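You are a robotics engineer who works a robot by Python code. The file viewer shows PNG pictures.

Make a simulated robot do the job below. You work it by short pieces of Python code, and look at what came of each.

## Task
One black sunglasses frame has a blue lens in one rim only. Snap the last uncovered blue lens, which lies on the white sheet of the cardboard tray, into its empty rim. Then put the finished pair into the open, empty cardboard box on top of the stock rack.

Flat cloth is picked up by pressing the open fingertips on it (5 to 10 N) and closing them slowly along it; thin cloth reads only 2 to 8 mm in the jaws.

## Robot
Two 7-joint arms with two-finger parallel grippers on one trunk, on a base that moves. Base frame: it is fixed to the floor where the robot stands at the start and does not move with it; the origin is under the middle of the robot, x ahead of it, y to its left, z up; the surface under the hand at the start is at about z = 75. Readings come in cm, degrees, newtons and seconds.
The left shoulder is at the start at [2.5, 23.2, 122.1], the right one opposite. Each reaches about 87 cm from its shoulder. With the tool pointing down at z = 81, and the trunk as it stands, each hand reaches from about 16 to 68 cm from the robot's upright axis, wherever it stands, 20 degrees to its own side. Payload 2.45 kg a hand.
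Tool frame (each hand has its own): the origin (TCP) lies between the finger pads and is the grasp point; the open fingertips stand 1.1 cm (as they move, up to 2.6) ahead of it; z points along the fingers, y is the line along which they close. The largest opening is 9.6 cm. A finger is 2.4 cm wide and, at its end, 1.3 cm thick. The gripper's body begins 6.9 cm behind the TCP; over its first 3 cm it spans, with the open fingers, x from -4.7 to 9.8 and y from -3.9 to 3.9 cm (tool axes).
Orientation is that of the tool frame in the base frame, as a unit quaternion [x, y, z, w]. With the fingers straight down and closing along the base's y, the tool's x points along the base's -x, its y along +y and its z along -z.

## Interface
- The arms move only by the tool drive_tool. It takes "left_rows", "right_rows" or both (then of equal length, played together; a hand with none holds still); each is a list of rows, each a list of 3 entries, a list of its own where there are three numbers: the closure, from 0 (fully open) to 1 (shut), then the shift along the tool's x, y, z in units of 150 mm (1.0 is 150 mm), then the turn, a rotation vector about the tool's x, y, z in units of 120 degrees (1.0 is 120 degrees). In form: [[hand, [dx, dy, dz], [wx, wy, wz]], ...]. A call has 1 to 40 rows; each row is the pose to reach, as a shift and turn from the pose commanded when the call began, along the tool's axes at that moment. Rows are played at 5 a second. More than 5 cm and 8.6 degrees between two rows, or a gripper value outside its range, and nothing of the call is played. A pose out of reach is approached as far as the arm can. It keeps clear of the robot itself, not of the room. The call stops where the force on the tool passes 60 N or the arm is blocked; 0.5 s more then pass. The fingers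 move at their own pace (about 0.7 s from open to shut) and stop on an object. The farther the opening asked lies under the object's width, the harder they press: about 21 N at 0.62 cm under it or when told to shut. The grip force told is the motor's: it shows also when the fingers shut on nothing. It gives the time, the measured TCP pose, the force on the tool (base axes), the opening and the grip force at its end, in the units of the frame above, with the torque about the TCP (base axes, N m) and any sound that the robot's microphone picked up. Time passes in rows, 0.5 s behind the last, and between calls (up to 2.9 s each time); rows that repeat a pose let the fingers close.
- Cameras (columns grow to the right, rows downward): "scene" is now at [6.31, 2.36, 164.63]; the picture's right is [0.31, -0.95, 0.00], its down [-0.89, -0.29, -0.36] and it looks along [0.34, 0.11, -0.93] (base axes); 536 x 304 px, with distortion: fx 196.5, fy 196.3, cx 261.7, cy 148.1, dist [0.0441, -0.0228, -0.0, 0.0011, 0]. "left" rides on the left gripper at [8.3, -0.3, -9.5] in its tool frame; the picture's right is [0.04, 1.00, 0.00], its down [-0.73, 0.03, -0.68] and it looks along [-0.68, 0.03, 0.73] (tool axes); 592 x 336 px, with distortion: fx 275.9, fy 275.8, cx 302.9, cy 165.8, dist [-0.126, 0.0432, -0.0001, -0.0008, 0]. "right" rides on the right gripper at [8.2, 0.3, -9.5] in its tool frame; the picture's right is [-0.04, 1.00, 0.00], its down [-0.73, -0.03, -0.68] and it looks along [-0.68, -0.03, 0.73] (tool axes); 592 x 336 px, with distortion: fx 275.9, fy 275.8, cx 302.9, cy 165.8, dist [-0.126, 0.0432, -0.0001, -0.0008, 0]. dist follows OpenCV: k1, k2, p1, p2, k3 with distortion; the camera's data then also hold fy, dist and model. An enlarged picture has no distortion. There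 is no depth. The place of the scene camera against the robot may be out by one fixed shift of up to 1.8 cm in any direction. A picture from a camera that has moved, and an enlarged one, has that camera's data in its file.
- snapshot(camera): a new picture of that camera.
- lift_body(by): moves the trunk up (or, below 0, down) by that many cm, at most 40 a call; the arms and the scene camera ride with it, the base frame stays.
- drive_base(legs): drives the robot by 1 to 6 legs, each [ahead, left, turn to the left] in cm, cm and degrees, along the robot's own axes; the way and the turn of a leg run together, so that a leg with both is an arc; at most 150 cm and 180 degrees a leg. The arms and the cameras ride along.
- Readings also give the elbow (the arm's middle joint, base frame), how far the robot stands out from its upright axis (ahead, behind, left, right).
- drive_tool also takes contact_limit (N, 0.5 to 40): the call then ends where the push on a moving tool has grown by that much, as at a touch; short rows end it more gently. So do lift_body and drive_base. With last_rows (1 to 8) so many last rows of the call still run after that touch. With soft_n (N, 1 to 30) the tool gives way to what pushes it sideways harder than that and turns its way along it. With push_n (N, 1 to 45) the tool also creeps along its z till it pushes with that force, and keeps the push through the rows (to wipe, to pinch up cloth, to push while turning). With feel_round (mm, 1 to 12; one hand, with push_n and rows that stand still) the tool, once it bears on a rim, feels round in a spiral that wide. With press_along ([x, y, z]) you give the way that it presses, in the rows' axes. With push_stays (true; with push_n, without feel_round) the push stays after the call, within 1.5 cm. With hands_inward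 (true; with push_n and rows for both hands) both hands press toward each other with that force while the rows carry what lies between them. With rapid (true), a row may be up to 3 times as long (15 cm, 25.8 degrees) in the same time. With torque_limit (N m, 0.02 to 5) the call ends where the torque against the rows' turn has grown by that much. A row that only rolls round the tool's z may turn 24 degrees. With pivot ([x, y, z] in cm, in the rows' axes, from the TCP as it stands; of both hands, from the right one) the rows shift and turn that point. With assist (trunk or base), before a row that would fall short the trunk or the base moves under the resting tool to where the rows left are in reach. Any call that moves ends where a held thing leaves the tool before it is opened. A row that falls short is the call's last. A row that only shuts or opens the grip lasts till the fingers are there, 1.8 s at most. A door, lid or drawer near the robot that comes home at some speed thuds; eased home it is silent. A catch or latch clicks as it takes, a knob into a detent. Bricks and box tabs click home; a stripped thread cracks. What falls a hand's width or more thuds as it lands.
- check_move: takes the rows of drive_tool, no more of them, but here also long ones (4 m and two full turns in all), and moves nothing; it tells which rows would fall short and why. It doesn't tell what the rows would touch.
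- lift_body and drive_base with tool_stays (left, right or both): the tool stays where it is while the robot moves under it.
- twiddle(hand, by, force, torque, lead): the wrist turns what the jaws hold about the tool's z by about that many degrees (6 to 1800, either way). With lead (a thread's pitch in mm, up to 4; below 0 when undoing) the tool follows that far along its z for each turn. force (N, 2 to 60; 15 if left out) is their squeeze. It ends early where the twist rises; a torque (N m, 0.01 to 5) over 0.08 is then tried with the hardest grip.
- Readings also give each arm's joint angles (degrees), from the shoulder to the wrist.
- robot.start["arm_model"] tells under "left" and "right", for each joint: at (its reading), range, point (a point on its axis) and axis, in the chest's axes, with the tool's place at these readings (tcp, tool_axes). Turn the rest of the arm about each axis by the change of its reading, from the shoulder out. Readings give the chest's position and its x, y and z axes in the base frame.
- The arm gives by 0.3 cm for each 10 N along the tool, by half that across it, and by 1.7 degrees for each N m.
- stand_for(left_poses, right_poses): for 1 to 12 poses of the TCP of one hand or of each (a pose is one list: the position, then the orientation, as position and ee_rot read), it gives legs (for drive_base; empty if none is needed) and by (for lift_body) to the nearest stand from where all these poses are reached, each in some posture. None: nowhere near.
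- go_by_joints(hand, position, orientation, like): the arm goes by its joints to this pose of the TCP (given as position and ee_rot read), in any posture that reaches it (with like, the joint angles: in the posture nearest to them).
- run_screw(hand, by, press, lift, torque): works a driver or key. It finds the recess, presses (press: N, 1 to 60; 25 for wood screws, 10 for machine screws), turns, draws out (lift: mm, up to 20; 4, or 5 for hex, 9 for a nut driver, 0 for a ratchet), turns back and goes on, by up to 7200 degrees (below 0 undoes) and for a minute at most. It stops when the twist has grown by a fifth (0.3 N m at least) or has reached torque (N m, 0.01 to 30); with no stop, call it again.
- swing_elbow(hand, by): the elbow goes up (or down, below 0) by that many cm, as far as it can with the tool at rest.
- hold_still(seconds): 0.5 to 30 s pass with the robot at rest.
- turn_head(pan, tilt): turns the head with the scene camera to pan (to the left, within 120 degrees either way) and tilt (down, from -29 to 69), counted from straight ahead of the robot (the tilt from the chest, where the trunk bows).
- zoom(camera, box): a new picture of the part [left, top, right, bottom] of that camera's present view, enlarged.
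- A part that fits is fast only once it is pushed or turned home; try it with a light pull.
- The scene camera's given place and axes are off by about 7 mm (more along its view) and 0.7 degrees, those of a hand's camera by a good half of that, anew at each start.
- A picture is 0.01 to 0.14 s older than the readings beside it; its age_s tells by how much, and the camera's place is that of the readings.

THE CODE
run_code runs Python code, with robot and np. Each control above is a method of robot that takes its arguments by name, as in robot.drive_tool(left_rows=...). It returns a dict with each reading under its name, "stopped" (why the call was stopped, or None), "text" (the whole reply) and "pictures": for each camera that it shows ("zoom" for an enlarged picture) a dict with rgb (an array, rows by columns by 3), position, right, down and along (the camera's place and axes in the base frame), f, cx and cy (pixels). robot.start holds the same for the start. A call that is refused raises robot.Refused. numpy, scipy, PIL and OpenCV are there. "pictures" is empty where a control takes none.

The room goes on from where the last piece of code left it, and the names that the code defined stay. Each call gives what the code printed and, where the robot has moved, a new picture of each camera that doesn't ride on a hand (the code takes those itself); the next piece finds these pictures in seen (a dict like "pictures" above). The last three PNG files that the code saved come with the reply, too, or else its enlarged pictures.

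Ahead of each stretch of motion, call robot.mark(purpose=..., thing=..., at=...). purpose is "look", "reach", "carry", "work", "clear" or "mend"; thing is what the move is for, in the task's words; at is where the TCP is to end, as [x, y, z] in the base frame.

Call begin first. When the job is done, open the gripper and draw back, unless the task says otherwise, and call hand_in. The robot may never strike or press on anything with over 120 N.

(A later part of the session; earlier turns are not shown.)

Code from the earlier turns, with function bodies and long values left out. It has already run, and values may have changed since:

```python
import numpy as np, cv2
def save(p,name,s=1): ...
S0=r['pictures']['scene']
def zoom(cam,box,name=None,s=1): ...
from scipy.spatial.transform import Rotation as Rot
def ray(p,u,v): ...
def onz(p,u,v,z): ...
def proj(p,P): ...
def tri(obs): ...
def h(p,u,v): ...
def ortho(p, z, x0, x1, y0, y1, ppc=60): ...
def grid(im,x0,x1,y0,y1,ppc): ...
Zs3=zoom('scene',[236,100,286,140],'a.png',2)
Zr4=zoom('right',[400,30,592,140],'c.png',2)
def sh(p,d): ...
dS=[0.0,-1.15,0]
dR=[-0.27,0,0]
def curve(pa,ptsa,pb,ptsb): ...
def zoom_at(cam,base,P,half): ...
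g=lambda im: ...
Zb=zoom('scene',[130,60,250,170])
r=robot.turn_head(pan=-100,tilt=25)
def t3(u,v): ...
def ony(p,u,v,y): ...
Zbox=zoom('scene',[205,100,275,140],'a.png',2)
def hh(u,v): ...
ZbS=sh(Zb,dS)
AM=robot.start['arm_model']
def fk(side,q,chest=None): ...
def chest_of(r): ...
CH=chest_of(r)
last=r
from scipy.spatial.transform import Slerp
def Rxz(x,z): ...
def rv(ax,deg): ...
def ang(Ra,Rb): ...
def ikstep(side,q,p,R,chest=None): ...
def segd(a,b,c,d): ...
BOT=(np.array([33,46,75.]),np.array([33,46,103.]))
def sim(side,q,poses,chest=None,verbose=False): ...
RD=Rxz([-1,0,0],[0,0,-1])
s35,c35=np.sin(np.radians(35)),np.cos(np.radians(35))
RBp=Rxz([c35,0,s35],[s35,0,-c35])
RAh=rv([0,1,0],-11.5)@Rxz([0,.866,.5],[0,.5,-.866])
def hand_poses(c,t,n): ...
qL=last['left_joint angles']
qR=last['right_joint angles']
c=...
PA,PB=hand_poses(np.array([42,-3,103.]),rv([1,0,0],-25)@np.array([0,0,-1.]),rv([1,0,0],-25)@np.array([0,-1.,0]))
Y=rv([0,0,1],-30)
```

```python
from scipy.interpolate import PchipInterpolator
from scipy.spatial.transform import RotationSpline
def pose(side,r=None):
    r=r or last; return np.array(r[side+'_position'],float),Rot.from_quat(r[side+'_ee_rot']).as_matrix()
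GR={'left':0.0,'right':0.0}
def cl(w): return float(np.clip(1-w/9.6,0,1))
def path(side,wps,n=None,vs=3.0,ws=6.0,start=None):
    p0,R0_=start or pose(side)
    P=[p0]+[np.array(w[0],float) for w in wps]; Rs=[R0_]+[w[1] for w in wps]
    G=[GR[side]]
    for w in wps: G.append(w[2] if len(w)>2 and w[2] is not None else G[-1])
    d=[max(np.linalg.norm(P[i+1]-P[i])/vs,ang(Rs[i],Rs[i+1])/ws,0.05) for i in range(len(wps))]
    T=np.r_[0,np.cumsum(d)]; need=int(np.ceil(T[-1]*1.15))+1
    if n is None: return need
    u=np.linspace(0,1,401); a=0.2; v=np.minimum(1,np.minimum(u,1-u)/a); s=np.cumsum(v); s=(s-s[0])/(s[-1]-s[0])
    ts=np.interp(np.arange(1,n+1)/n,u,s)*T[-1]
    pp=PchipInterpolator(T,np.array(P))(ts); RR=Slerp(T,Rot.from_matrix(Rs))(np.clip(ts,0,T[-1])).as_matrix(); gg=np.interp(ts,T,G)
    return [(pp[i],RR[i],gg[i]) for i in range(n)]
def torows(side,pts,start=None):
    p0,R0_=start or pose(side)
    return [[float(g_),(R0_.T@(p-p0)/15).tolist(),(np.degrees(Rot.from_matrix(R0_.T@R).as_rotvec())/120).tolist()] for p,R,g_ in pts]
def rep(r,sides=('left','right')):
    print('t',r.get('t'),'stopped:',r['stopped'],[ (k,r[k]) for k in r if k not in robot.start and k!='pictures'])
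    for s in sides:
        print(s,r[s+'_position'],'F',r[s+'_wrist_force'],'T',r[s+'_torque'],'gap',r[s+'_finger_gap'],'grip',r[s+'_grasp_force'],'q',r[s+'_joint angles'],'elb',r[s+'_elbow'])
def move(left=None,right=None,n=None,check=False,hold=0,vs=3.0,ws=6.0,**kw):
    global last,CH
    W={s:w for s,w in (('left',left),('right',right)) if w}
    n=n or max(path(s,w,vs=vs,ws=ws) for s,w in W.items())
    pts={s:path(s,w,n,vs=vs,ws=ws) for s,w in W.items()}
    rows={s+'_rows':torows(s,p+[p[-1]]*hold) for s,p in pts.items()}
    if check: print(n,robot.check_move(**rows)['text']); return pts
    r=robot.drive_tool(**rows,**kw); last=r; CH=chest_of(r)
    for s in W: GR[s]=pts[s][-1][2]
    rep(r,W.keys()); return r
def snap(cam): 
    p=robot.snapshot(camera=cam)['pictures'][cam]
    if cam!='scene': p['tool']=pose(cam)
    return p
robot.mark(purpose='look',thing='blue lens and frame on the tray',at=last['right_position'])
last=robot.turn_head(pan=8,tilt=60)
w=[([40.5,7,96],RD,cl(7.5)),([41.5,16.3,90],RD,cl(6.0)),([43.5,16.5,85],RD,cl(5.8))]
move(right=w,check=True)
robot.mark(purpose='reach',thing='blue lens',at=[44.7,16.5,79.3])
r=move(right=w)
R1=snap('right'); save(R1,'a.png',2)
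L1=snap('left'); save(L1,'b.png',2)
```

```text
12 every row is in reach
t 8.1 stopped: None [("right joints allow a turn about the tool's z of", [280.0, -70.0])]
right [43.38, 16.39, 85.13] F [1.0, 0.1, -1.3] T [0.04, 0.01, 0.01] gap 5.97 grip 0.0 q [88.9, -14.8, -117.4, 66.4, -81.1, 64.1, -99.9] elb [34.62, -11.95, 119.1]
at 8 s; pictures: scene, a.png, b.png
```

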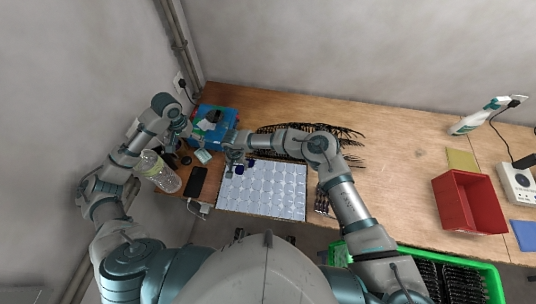

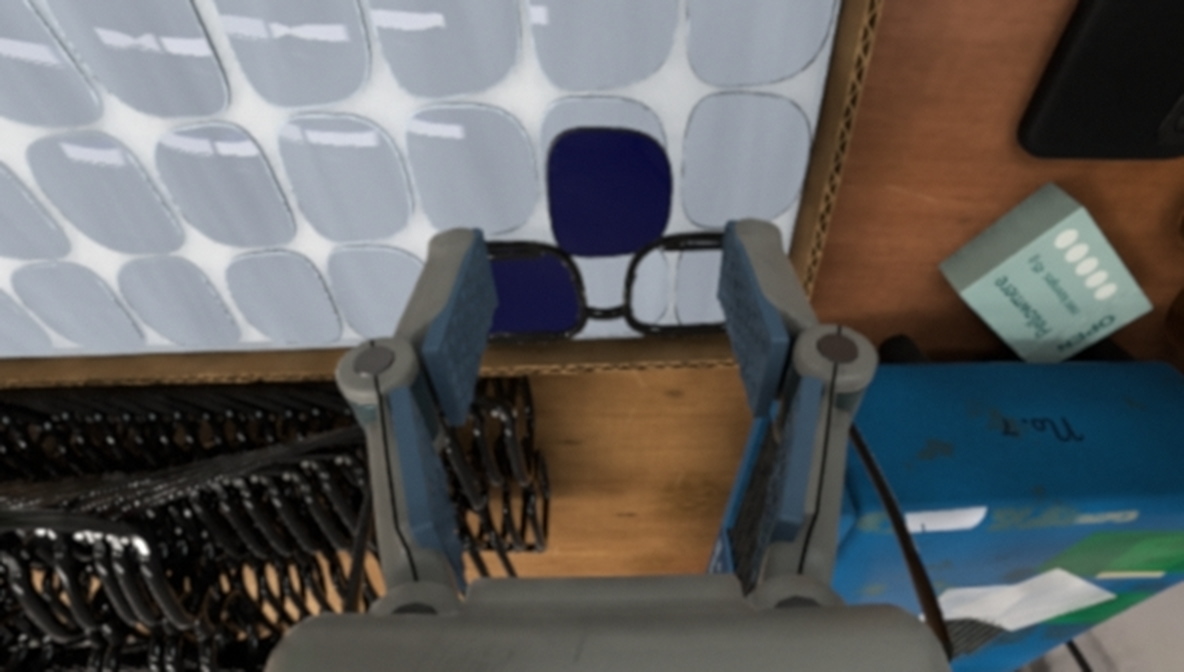

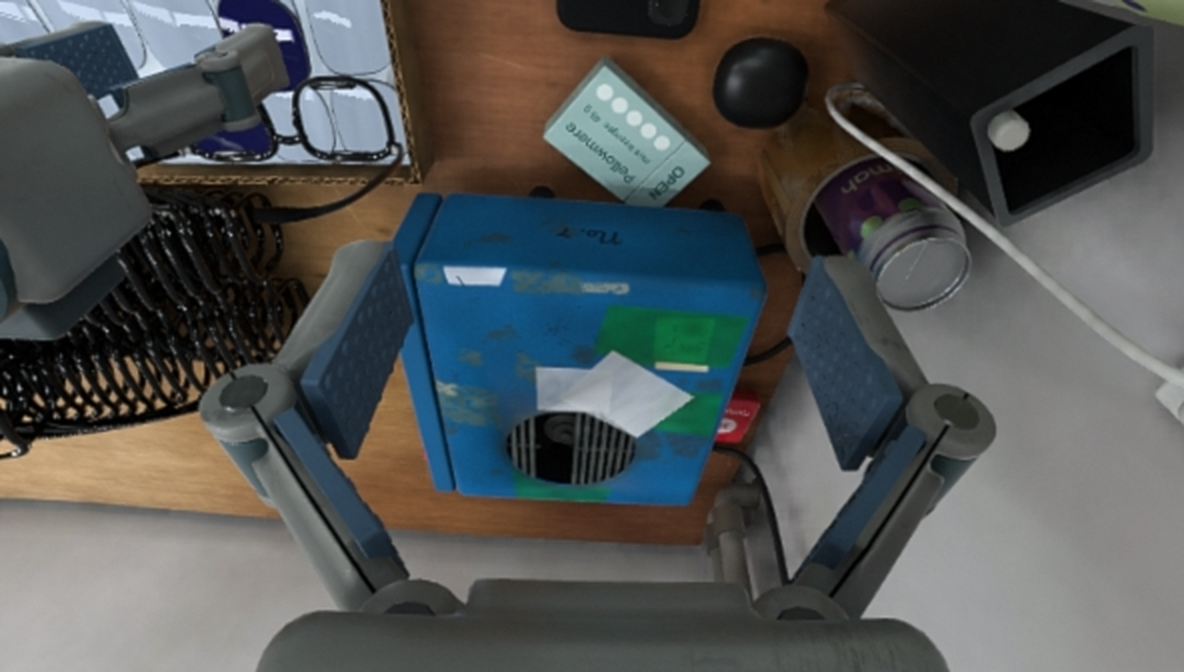

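```python
def zoomt(cam,box,name=None,s=2):
    p=zoom(cam,box,name,s)
    if cam!='scene': p['tool']=pose(cam)
    return p
Z1=zoomt('right',[200,55,410,175],'a.png')
Z1b=zoomt('right',[245,58,365,132]); save(g(Z1b['rgb']),'b.png',2)
B=(40,53,10,24)
save(grid(ortho(Z1,77.2,*B,70),*B,70),'c.png')
def totool(p):
    t,R=p['tool']; q=dict(p); q['position']=R.T@(p['position']-t)
    for k in ('right','down','along'): q[k]=R.T@p[k]
    return q
print(totool(Z1)['position'], last['right_ee_rot'], last['chest position'])
```

```text
[ 8.21  0.43 -9.55] [0.002, 1.0, 0.002, 0.001] [0.86, 0.38, 122.08]
at 8 s; pictures: a.png, b.png, c.png
```

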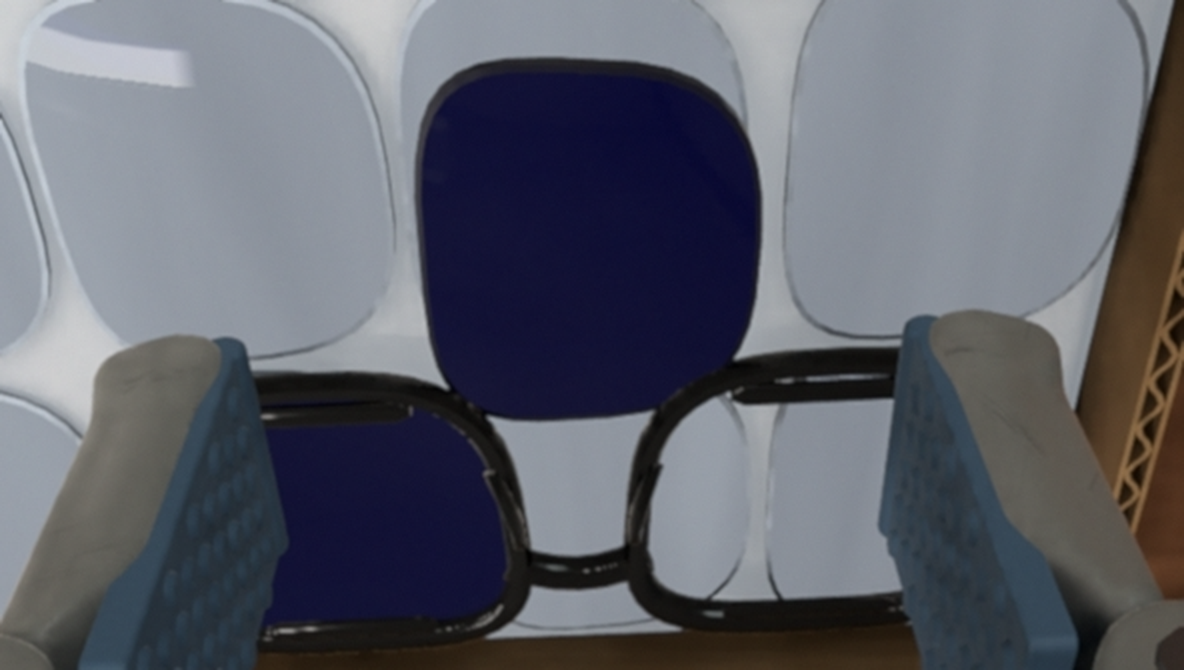

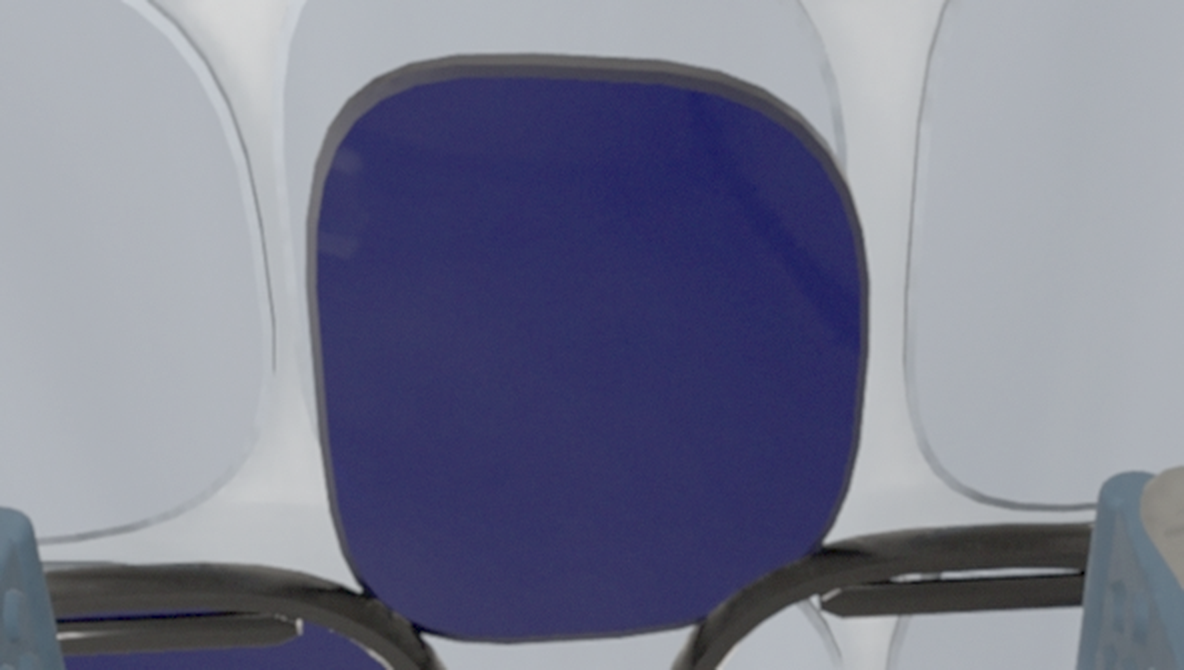

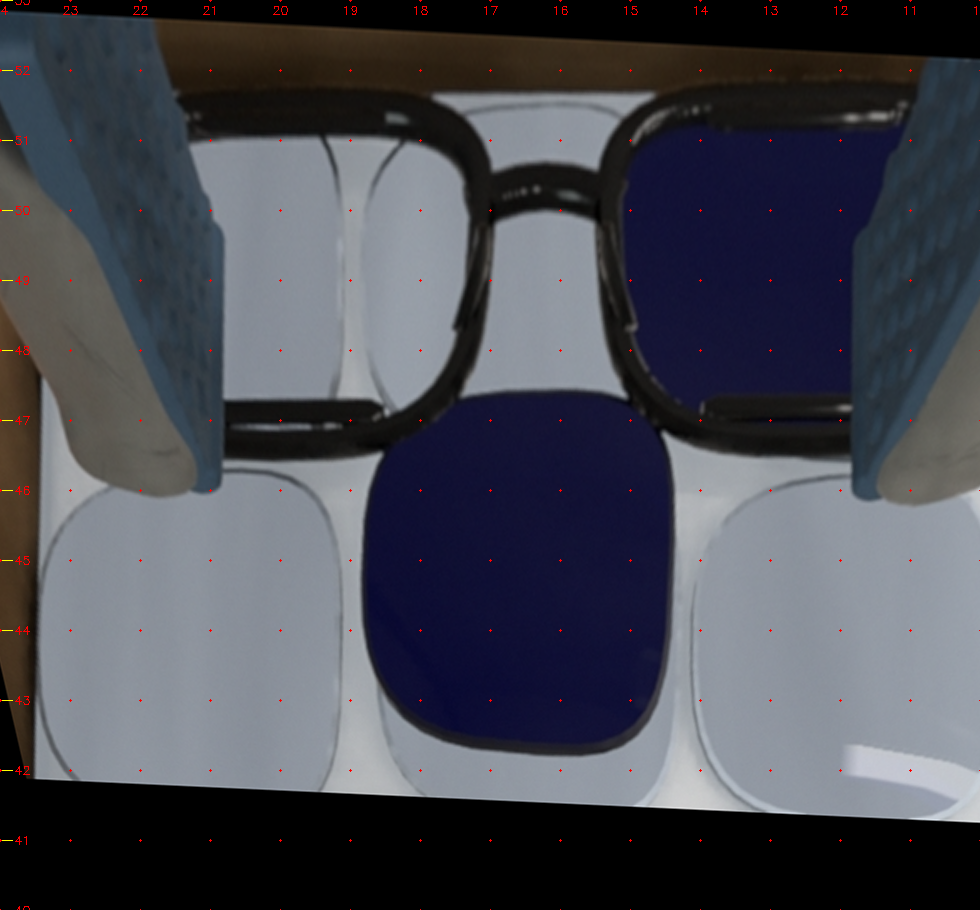

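```python
def rows_to(side,pts,**kw):
    global last,CH
    r=robot.drive_tool(**{side+'_rows':torows(side,pts)},**kw); last=r; CH=chest_of(r); GR[side]=pts[-1][2]; rep(r,[side]); return r
pts=path('right',[([44.65,16.55,81.5],RD,cl(5.2)),([44.65,16.55,80.0],RD,cl(5.2))],7)
pts+=[(np.array([44.65,16.55,z]),RD,cl(5.2)) for z in np.arange(79.88,78.3,-0.1)]
r=rows_to('right',pts,contact_limit=3)
print(r['text'])
Z2=zoomt('right',[215,70,395,172],'a.png')
Z2l=zoomt('left',[70,0,210,85],'b.png')
```

```text
t 12.8 stopped: stopped in row 17 (right hand): the force on the tool changed by as much as was asked; the commanded pose now lies on the row's line, as far along as the tool got [("right joints allow a turn about the tool's z of", [280.0, -60.0]), ('stopped in row 17 (right hand)', "the force on the tool changed by as much as was asked; the commanded pose now lies on the row's line, as far along as the tool got")]
right [44.68, 16.6, 79.44] F [0.3, -0.4, 1.0] T [0.02, 0.01, 0.01] gap 5.26 grip 0.1 q [78.6, -17.3, -116.3, 54.2, -86.8, 64.6, -106.7] elb [33.31, -10.42, 113.67]
t: 12.8
left_position: [44.61, 34.9, 98.57]
left_ee_rot: [0.0, 1.0, -0.001, -0.001]
left_wrist_force: [0.0, 0.8, -0.1]
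left_torque: [0.01, -0.01, 0.0]
left_finger_gap: 9.65
left_grasp_force: 0.0
left_joint angles: [43.3, 53.5, -30.3, 109.1, 68.9, -114.0, 36.7]
left_elbow: [19.06, 49.67, 107.6]
right_position: [44.68, 16.6, 79.44]
right_ee_rot: [-0.002, 1.0, 0.0, -0.002]
right_wrist_force: [0.3, -0.4, 1.0]
right_torque: [0.02, 0.01, 0.01]
right_finger_gap: 5.26
right_grasp_force: 0.1
right_joint angles: [78.6, -17.3, -116.3, 54.2, -86.8, 64.6, -106.7]
right_elbow: [33.31, -10.42, 113.67]
right joints allow a turn about the tool's z of: [280.0, -60.0]
trunk travel left (down, up): [-38.8, 17.9]
robot x, y, heading: [0.26, -0.06, 0.1]
stands out: [49.9, 27.6, 58.5, 29.8]
chest position: [0.84, 0.39, 122.1]
chest axes: [[0.9996, -0.0001, -0.0267], [0.0, 1.0, -0.0033], [0.0267, 0.0033, 0.9996]]
head pan, tilt: [7.9, 59.9]
stopped in row 17 (right hand): the force on the tool changed by as much as was asked; the commanded pose now lies on the row's line, as far along as the tool got
at 13 s; pictures: scene, a.png, b.png
```

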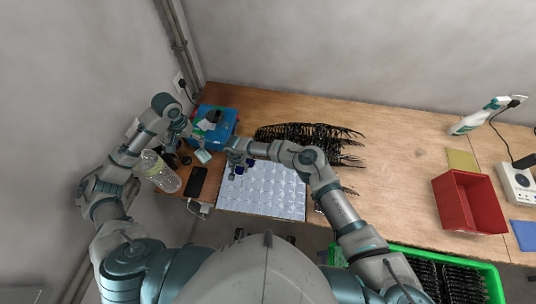

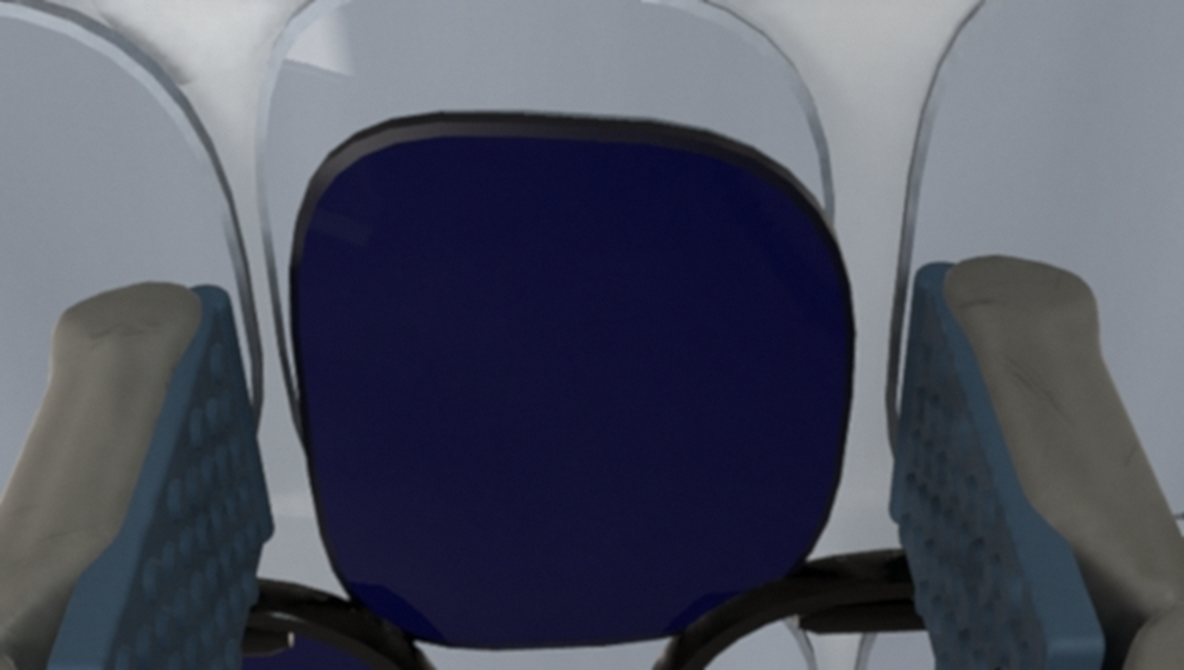

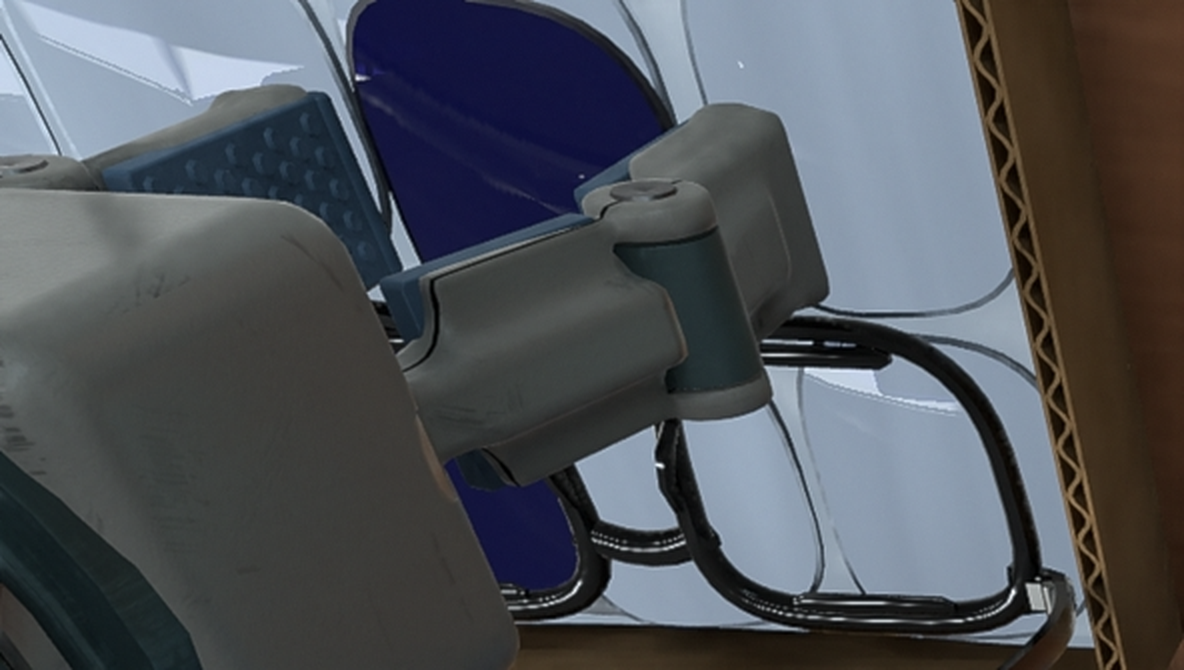

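```python
p,R=pose('right')
r=rows_to('right',[(p,R,cl(w)) for w in (4.8,4.4,4.0,3.9,3.9)])
Z3=zoomt('right',[215,70,395,172],'a.png')
robot.mark(purpose='carry',thing='blue lens',at=[42,-3,104])
if 4.0<r['right_finger_gap']<4.7 and r['right_grasp_force']>4:
    r=move(right=[(p+[-0.6,0,0.2],RD),(p+[-1.3,0,0.6],RD),(p+[-3,0,3],RD)],n=6)
Z4=zoomt('right',[215,70,395,172],'b.png')
Z4l=zoomt('left',[70,0,210,85],'c.png')
```

```text
t 14.6 stopped: None [('left_mean force', [0.01, -0.18, 0.1]), ('right_mean force', [0.04, -0.21, 1.97]), ("right joints allow a turn about the tool's z of", [280.0, -60.0])]
right [44.65, 16.63, 79.44] F [1.3, 0.3, 3.4] T [0.01, -0.01, -0.03] gap 3.99 grip 2.6 q [78.6, -17.5, -116.4, 54.1, -86.9, 64.8, -106.5] elb [33.28, -10.16, 113.75]
at 15 s; pictures: scene, a.png, b.png, c.png
```

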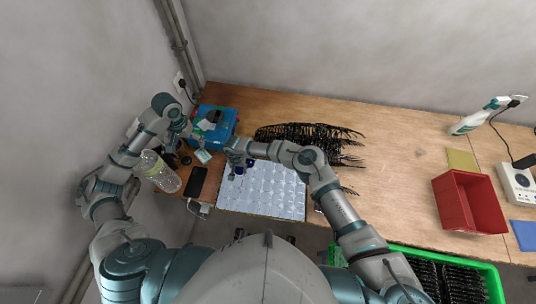

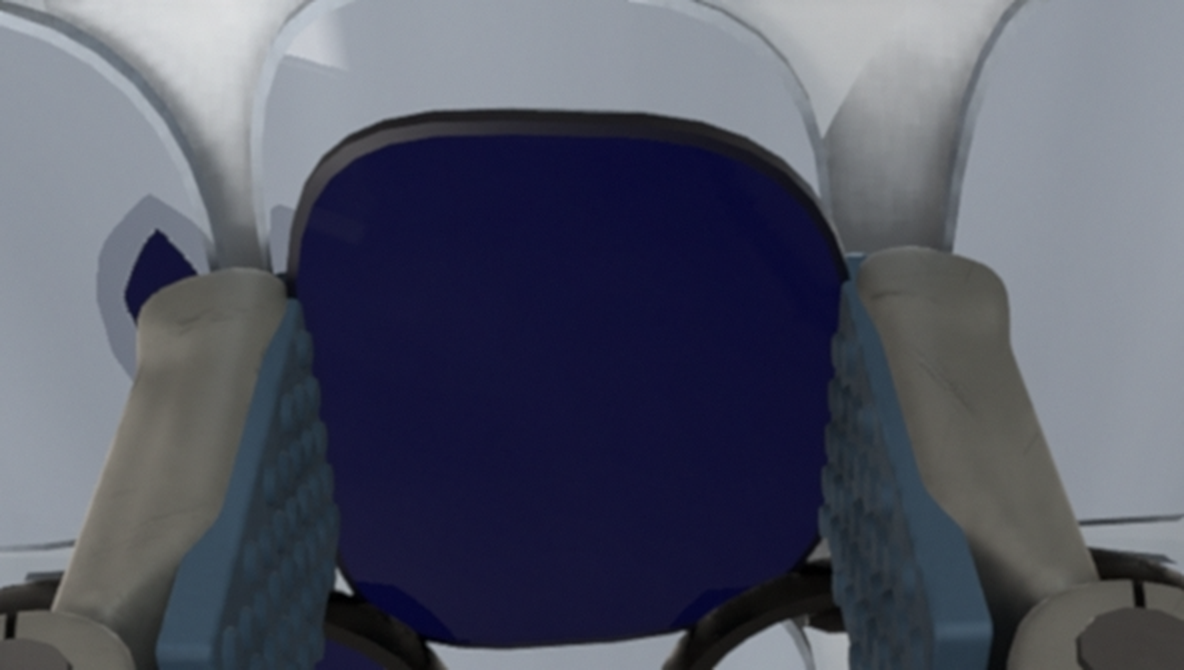

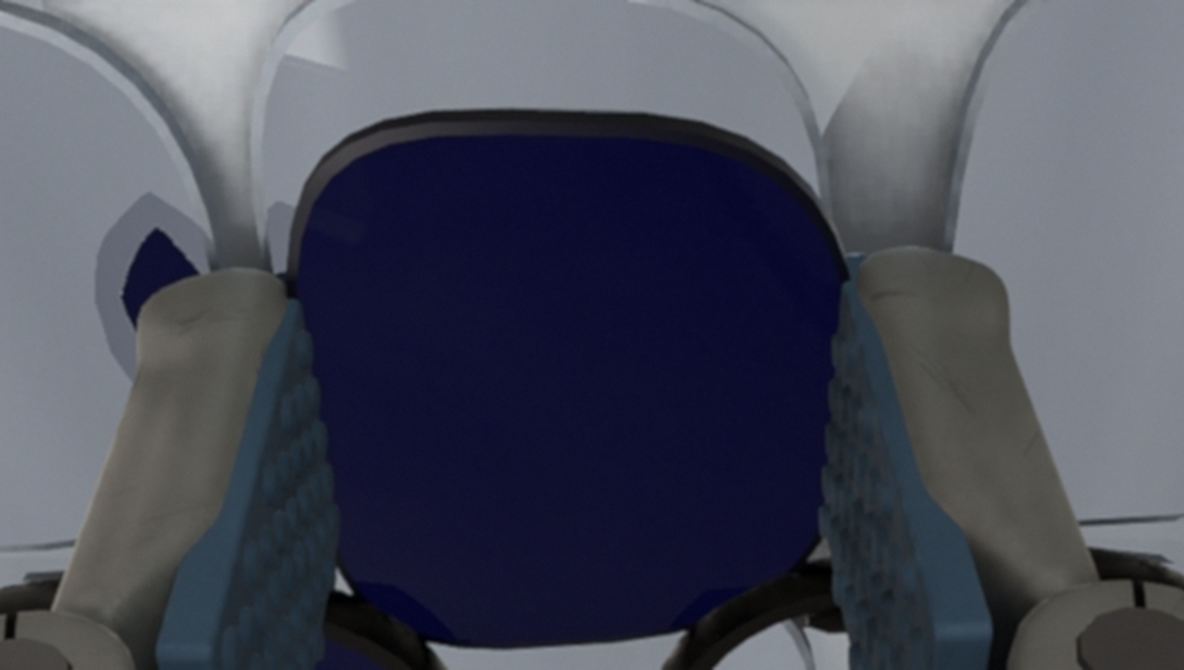

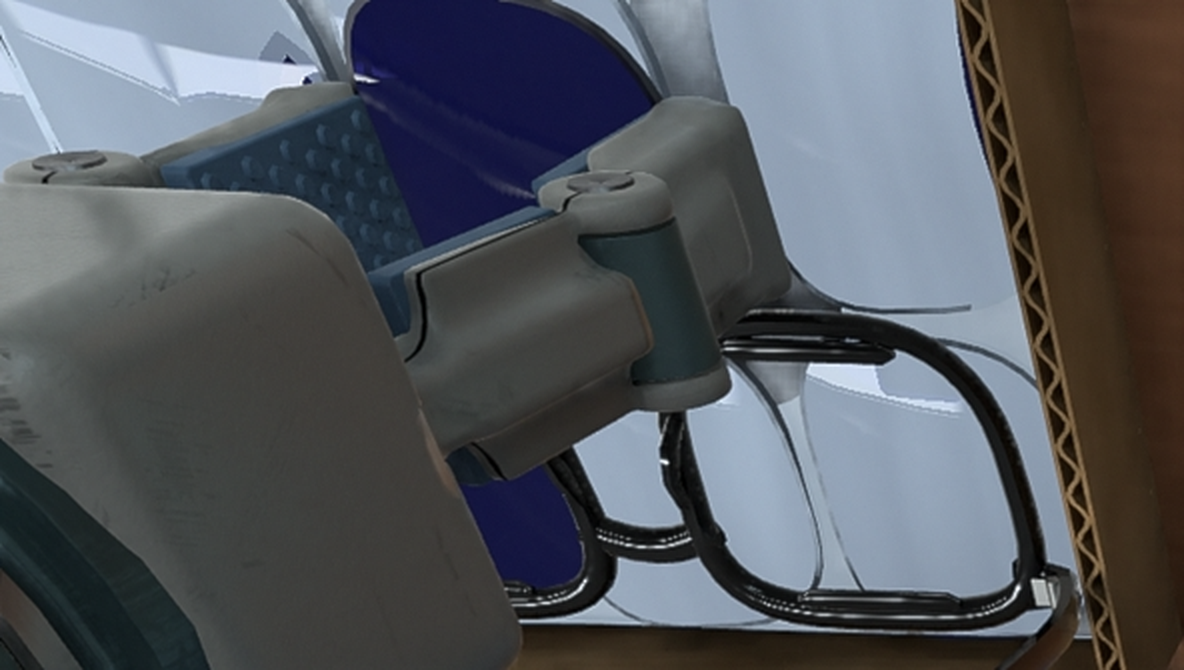

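```python
p,R=pose('right')
GR['right']=cl(3.5)
pts=[(p,R,cl(3.5))]*2+path('right',[(p+[-0.5,0,0.2],RD),(p+[-1.3,0,0.7],RD),(p+[-3,0,3],RD)],6)
r=rows_to('right',pts)
Z4=zoomt('right',[215,70,395,172],'b.png')
Z4l=zoomt('left',[20,0,210,100],'c.png')
```

```text
t 20.3 stopped: None [("right joints allow a turn about the tool's z of", [270.0, -70.0])]
right [41.56, 16.58, 82.39] F [0.6, -0.4, 0.2] T [0.0, -0.02, 0.0] gap 3.99 grip 12.5 q [83.6, -14.4, -115.6, 67.0, -87.9, 65.0, -97.1] elb [34.69, -12.01, 116.21]
at 20 s; pictures: scene, b.png, c.png
```

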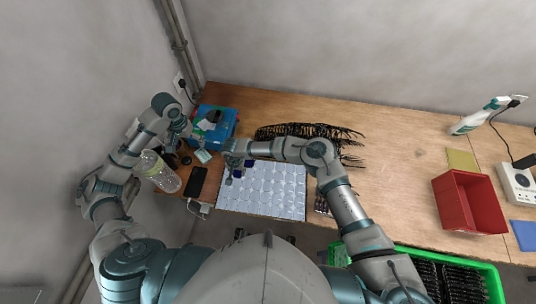

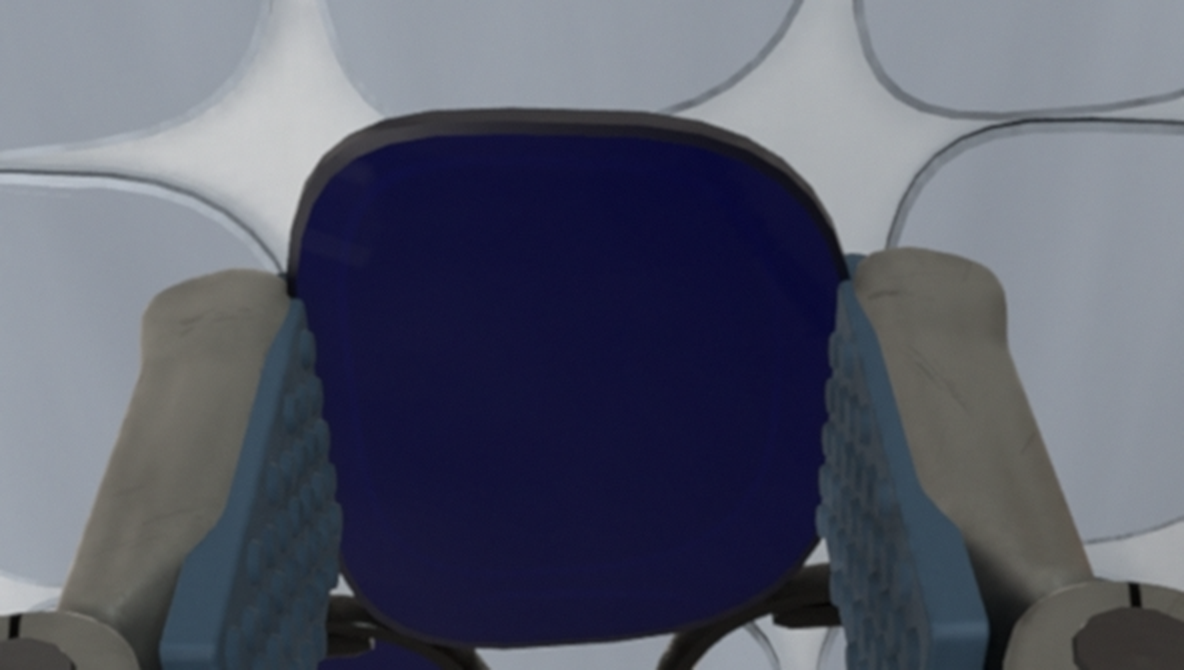

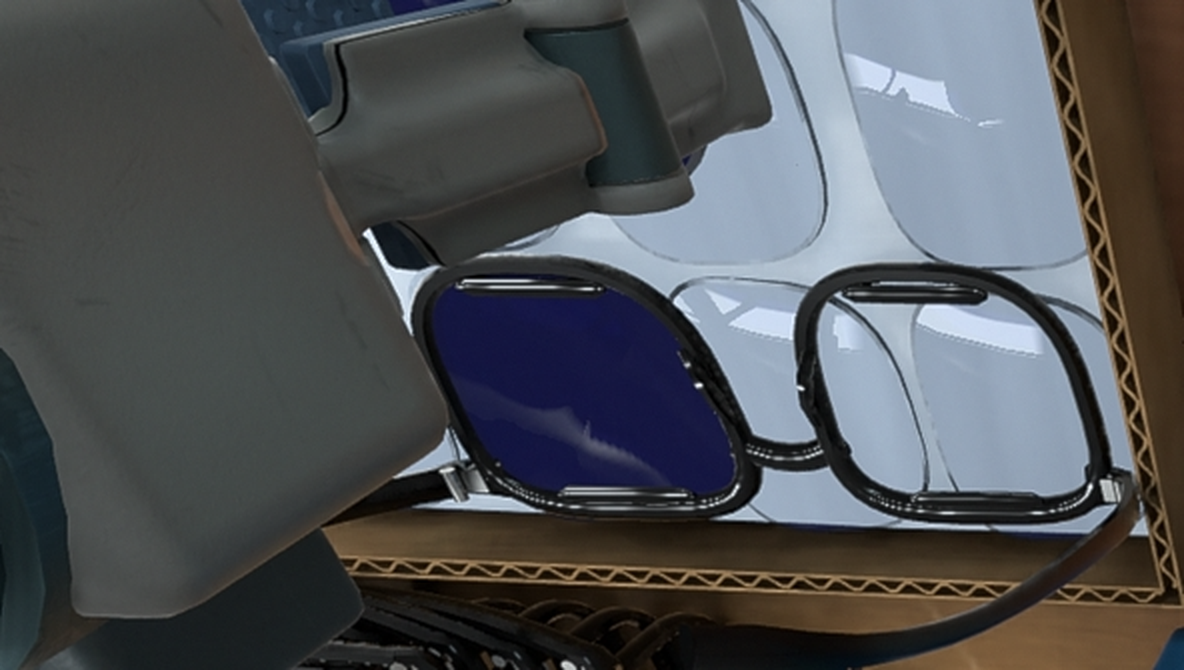

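```python
R2=snap('right'); save(R2,'a.png',2)
def ony_(p,u,v,y):
    o,d=ray(p,u,v); return o+d*(y-o[1])/d[1]
CAMT={'right':np.array([8.22,0.33,-9.55]),'left':np.array([8.3,-0.33,-9.45])}
def tcam(p,side):
    q=totool(p); q['position']=CAMT[side].copy(); return q
print([totool(z)['position'] for z in (Z1,Z2,Z3,Z4)], totool(Z4l)['position'])
T2=tcam(Z2,'right')
for uv,s in [((228,292),-1),((274,530),-1),((917,268),1),((891,513),1)]: print(ony_(T2,*hh(*uv),s*2.63))
T4=tcam(Z4,'right')
B=(-4,4,-4,4)
save(grid(g(ortho(T4,2.1,*B,100)),*B,100),'b.png')
Zs6=zoom('scene',[205,125,315,225],'c.png',2)
```

```text
[array([ 8.21,  0.43, -9.55]), array([ 8.4 ,  0.37, -9.49]), array([ 8.32,  0.4 , -9.51]), array([ 8.09,  0.41, -9.6 ])] [ 8.33 -0.34 -9.38]
[ 1.05 -2.63  2.19]
[-1.27 -2.63  2.12]
[1.14 2.63 2.05]
[-1.25  2.63  2.06]
at 20 s; pictures: a.png, b.png, c.png
```

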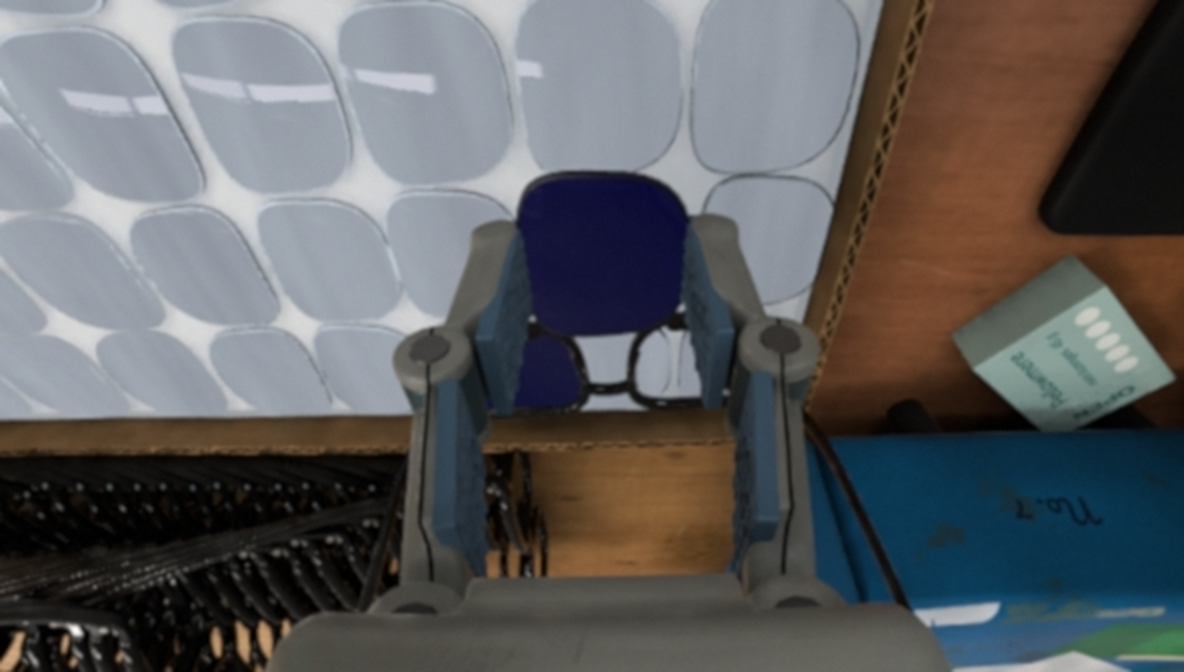

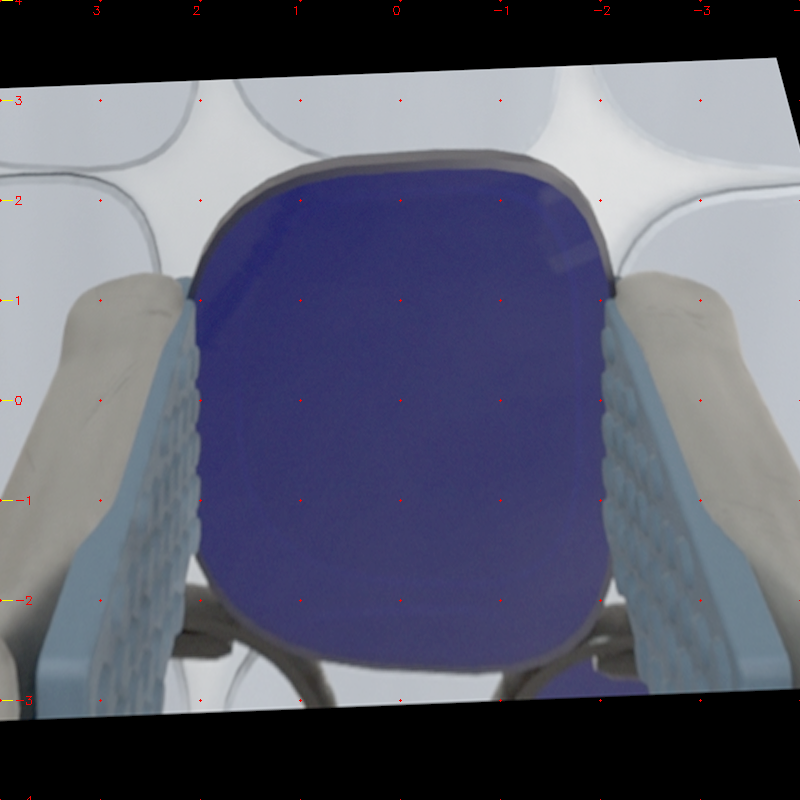

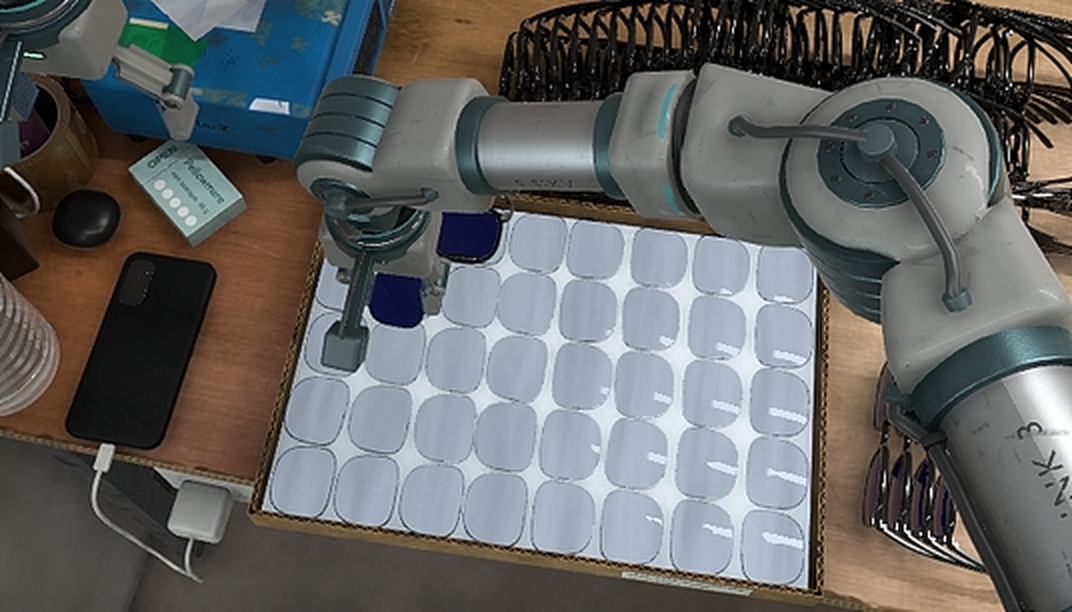

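```python
LA=np.array([-0.1,0,2.15]); LB=np.array([0.1,0,2.57])
def handover(c,lean,phi=0):
    Q=rv([0,1,0],phi)@rv([1,0,0],-lean); t=Q@np.array([0,0,-1.]); n=Q@np.array([0,-1.,0]); o=np.cross(t,n)
    RA=Rxz(o,-n); RB=Rxz(c35*t-s35*n,s35*t+c35*n)
    return (c-RA@LA,RA),(c-RB@LB,RB),(t,o,n)
cH=np.array([43,-2,112.])
PA,PB,(tH,oH,nH)=handover(cH,25,0)
wr=[([40.5,14,90],rv([1,0,0],8)@RD),([41,4,104],rv([1,0,0],42)@RD),PA]
wl=[([43.5,22,104],Slerp([0,1],Rot.from_matrix([RD,PB[1]]))(0.42).as_matrix(),cl(8)),(PB[0]-nH*3.5,PB[1],cl(5.8))]
qL=last['left_joint angles']; qR=last['right_joint angles']
Y=rv([0,0,1],-25); c=np.array([43,8,77.5])
print(sim('left',qL,[(np.array(w[0]),w[1]) for w in wl]+[PB,(c-Y@RBp[:,2]*2.5,Y@RBp)],verbose=True))
print(sim('right',qR,[(np.array(w[0]),w[1]) for w in wr]+[(np.array([49,7.5,86.]),RAh),(c+Y@np.array([0.2,-12.2,8.5]),Y@RAh)],verbose=True))
pts=move(left=wl,right=wr,check=True)
for (pl,Rl,_),(pr,Rr,_) in zip(pts['left'],pts['right']):
    print(pl,pr,round(segd(pl+2*Rl[:,2],pl-22*Rl[:,2],pr+2*Rr[:,2],pr-22*Rr[:,2]),1),(pl+Rl@[9.8,0,-9.5]))
```

```text
left [ 35.  56. -23. 124.  82. -82.  16.] elbow [ 16.  51. 107.] wrist [ 38.  33. 121.] 0.0
left [ 33.  29. -23. 114. 103. -67. -43.] elbow [21. 39. 97.] wrist [ 43.  24. 115.] 0.0
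left [ 36.  26. -26. 114.  99. -65. -39.] elbow [23. 37. 98.] wrist [ 43.  21. 116.] 0.0
left [  33.   39.  -71.  117.   16.  -66. -129.] elbow [18. 43. 99.] wrist [31. 14. 96.] 0.0
(281, np.float64(0.0), np.float64(10.6), 7, 52, array([  33.,   39.,  -71.,  117.,   16.,  -66., -129.]))
right [  91.   -3. -110.   86.  -89.   62.  -92.] elbow [ 37. -19. 121.] wrist [ 41.  11. 110.] 0.0
right [  92.   35.  -96.  114.  -82.   44. -105.] elbow [ 32. -40. 122.] wrist [ 41. -10. 119.] 0.0
right [  80.   53.  -77.  115.  -53.   42. -136.] elbow [ 25. -49. 119.] wrist [ 43. -23. 122.] 0.0
right [  81.   17. -108.   90. -104.   37.  -15.] elbow [ 35. -31. 115.] wrist [ 45.  -3. 104.] 0.0
right [  73.   37. -107.  125. -147.   57.   37.] elbow [ 30. -42. 112.] wrist [ 30. -11. 104.] 0.0
(377, np.float64(0.0), np.float64(32.5), 13, -14, array([  73.,   37., -107.,  125., -147.,   57.,   37.]))
23 every row is in reach
[44.6  34.71 98.66] [41.52 16.52 82.62] 18.5 [ 34.75  34.87 108.11]
[44.54 34.16 98.9 ] [41.39 16.36 83.28] 18.2 [ 34.52  34.74 108.15]
[44.44 33.25 99.29] [41.19 16.06 84.36] 17.8 [ 34.16  34.51 108.19]
[44.3  31.98 99.84] [40.92 15.6  85.86] 17.3 [ 33.72  34.18 108.18]
[ 44.13  30.38 100.52] [40.65 14.96 87.69] 16.5 [ 33.29  33.75 108.1 ]
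[ 43.97  28.72 101.23] [40.51 14.21 89.54] 15.7 [ 32.99  33.27 107.93]
[ 43.82  27.05 101.93] [40.5  13.36 91.31] 15.0 [ 32.83  32.73 107.68]
[ 43.69  25.37 102.63] [40.53 12.37 93.05] 14.3 [ 32.82  32.13 107.36]
[ 43.59  23.69 103.32] [40.56 11.28 94.75] 13.6 [ 32.97  31.44 107.  ]
[ 43.5  22.  104. ] [40.61 10.09 96.42] 12.8 [ 33.28  30.66 106.59]
[ 43.43  20.31 104.68] [40.67  8.83 98.06] 12.0 [ 33.72  29.79 106.15]
[ 43.36  18.61 105.36] [40.75  7.54 99.68] 11.1 [ 34.29  28.8  105.7 ]
[ 43.29  16.91 106.03] [ 40.83   6.23 101.28] 10.1 [ 34.97  27.69 105.24]
[ 43.23  15.2  106.7 ] [ 40.93   4.92 102.86] 9.1 [ 35.75  26.46 104.8 ]
[ 43.17  13.49 107.37] [ 41.03   3.65 104.43] 8.1 [ 36.64  25.1  104.38]
[ 43.12  11.77 108.03] [ 41.21   2.37 105.98] 7.1 [ 37.62  23.59 104.  ]
[ 43.08  10.05 108.69] [ 41.48   1.06 107.5 ] 6.2 [ 38.67  21.95 103.67]
[ 43.04   8.32 109.34] [ 41.82  -0.27 109.  ] 5.4 [ 39.79  20.17 103.4 ]
[ 43.02   6.67 109.96] [ 42.18  -1.57 110.42] 4.7 [ 40.91  18.34 103.21]
[ 43.01   5.36 110.45] [ 42.49  -2.61 111.52] 4.4 [ 41.82  16.81 103.12]
[ 43.     4.42 110.8 ] [ 42.72  -3.36 112.3 ] 4.2 [ 42.48  15.67 103.08]
[ 43.     3.86 111.  ] [ 42.86  -3.81 112.76] 4.1 [ 42.87  14.97 103.07]
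[ 43.     3.69 111.07] [ 42.9   -3.95 112.91] 4.1 [ 43.    14.74 103.06]
at 20 s; pictures: scene
```

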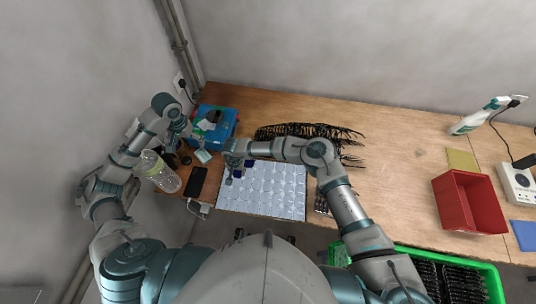

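```python
def both(pl,pr,check=False,**kw):
    global last,CH
    n=max(len(pl),len(pr)); pl=pl+[pl[-1]]*(n-len(pl)); pr=pr+[pr[-1]]*(n-len(pr))
    rows=dict(left_rows=torows('left',pl),right_rows=torows('right',pr))
    if check: print(robot.check_move(**rows)['text']); return
    r=robot.drive_tool(**rows,**kw); last=r; CH=chest_of(r); GR['left']=pl[-1][2]; GR['right']=pr[-1][2]; rep(r); return r
wl=[([48,21,104],Slerp([0,1],Rot.from_matrix([RD,PB[1]]))(0.40).as_matrix(),cl(7)),(PB[0]-nH*3.0,PB[1],cl(5.8))]
res=sim('left',qL,[(np.array(w[0]),w[1]) for w in wl],verbose=True); print(res)
pl=[(*pose('left'),0.0)]*4+path('left',wl,22); pr=path('right',wr,19)
both(pl,pr,check=True)
if res[4]<=50:
    robot.mark(purpose='carry',thing='blue lens, to the left hand to turn it over',at=PA[0].tolist())
    r=both(pl,pr)
    L2=snap('left'); R3=snap('right'); save(L2,'a.png',2); save(R3,'b.png',2)
    S2=snap('scene'); Zh=zoom_at('scene',S2,cH+[0,2,0],36); save(Zh,'c.png',2)
```

```text
left [ 43.  50. -29. 115.  79. -86.  15.] elbow [ 20.  49. 106.] wrist [ 42.  31. 121.] 0.0
left [ 33.  28. -23. 114. 102. -67. -42.] elbow [21. 39. 97.] wrist [ 43.  24. 115.] 0.0
(113, np.float64(0.0), np.float64(10.0), 6, 51, array([ 33.,  28., -23., 114., 102., -67., -42.]))
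every row is in reach
at 20 s; pictures: scene
```

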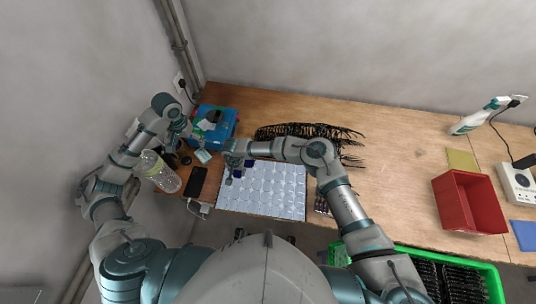

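```python
robot.mark(purpose='carry',thing='blue lens, to the left hand to turn it over',at=[42,-6,120])
last=robot.lift_body(by=12); rep(last); CH=chest_of(last); print(CH,last['stands out'])
cH=np.array([42,-4,119.])
PA,PB,(tH,oH,nH)=handover(cH,25,0)
wr=[([41,7,106],rv([1,0,0],30)@RD),PA]
wl=[([47,20,113],Slerp([0,1],Rot.from_matrix([RD,PB[1]]))(0.36).as_matrix(),cl(7)),(PB[0]-nH*3.0,PB[1],cl(5.8))]
qL=last['left_joint angles']; qR=last['right_joint angles']
print(sim('left',qL,[(np.array(w[0]),w[1]) for w in wl]+[PB,(c-Y@RBp[:,2]*2.5,Y@RBp)],verbose=True))
print(sim('right',qR,[(np.array(w[0]),w[1]) for w in wr]+[(np.array([49,7.5,86.]),RAh),(c+Y@np.array([0.2,-12.2,8.5]),Y@RAh)],verbose=True))
pl=[(*pose('left'),0.0)]*4+path('left',wl,22); pr=path('right',wr,16)
both(pl,pr,check=True)
print([round(segd(a[0]+2*a[1][:,2],a[0]-22*a[1][:,2],b[0]+2*b[1][:,2],b[0]-22*b[1][:,2]),1) for a,b in zip(pl,pr+[pr[-1]]*10)])
```

```text
t 22.3 stopped: None []
left [44.53, 35.07, 110.59] F [0.0, -0.3, 0.3] T [-0.01, 0.01, 0.0] gap 9.65 grip 0.0 q [42.2, 52.6, -30.0, 108.0, 68.0, -114.3, 35.9] elb [18.63, 49.65, 119.53]
right [41.59, 16.57, 94.23] F [0.8, 0.5, -0.7] T [-0.01, 0.01, -0.02] gap 3.99 grip 12.2 q [78.9, -13.3, -110.9, 65.8, -93.0, 68.6, -98.1] elb [34.06, -12.94, 126.56]
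(array([  0.44,   0.38, 134.17]), array([[ 1.  ,  0.  ,  0.01],
       [ 0.  ,  1.  ,  0.  ],
       [-0.01, -0.  ,  1.  ]])) [50.0, 27.6, 58.2, 29.5]
left [ 40.  48. -31. 116.  73. -87.  20.] elbow [ 19.  48. 117.] wrist [ 41.  29. 131.] 0.0
left [ 27.  27. -27. 112. 100. -63. -49.] elbow [ 19.  38. 108.] wrist [ 42.  22. 122.] 0.0
left [ 30.  25. -30. 112.  97. -62. -45.] elbow [ 20.  36. 108.] wrist [ 42.  19. 123.] 0.0
left [  24.   32.  -71.   96.    7.  -50. -130.] elbow [ 15.  39. 107.] wrist [31. 14. 96.] 0.0
(286, np.float64(0.0), np.float64(15.5), 6, 50, array([  24.,   32.,  -71.,   96.,    7.,  -50., -130.]))
right [  84.   23. -101.  105.  -94.   49.  -99.] elbow [ 34. -34. 130.] wrist [ 41.  -3. 124.] 0.0
right [  71.   56.  -77.  116.  -54.   41. -143.] elbow [ 23. -50. 128.] wrist [ 42. -25. 129.] 0.0
right [  62.   13. -103.   72. -108.   33.  -28.] elbow [ 32. -28. 118.] wrist [ 45.  -3. 104.] 0.0
right [  48.   35.  -96.  108. -158.   50.   25.] elbow [ 24. -40. 114.] wrist [ 30. -11. 104.] 0.0
(400, np.float64(0.0), np.float64(37.6), 6, -17, array([  48.,   35.,  -96.,  108., -158.,   50.,   25.]))
every row is in reach
[np.float64(19.2), np.float64(20.5), np.float64(22.4), np.float64(24.2), np.float64(25.2), np.float64(25.2), np.float64(24.8), np.float64(24.0), np.float64(23.0), np.float64(22.2), np.float64(21.6), np.float64(21.3), np.float64(21.1), np.float64(20.7), np.float64(19.6), np.float64(17.9), np.float64(15.9), np.float64(14.0), np.float64(12.0), np.float64(10.1), np.float64(8.3), np.float64(6.5), np.float64(5.2), np.float64(4.2), np.float64(3.7), np.float64(3.6)]
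at 22 s; pictures: scene
```

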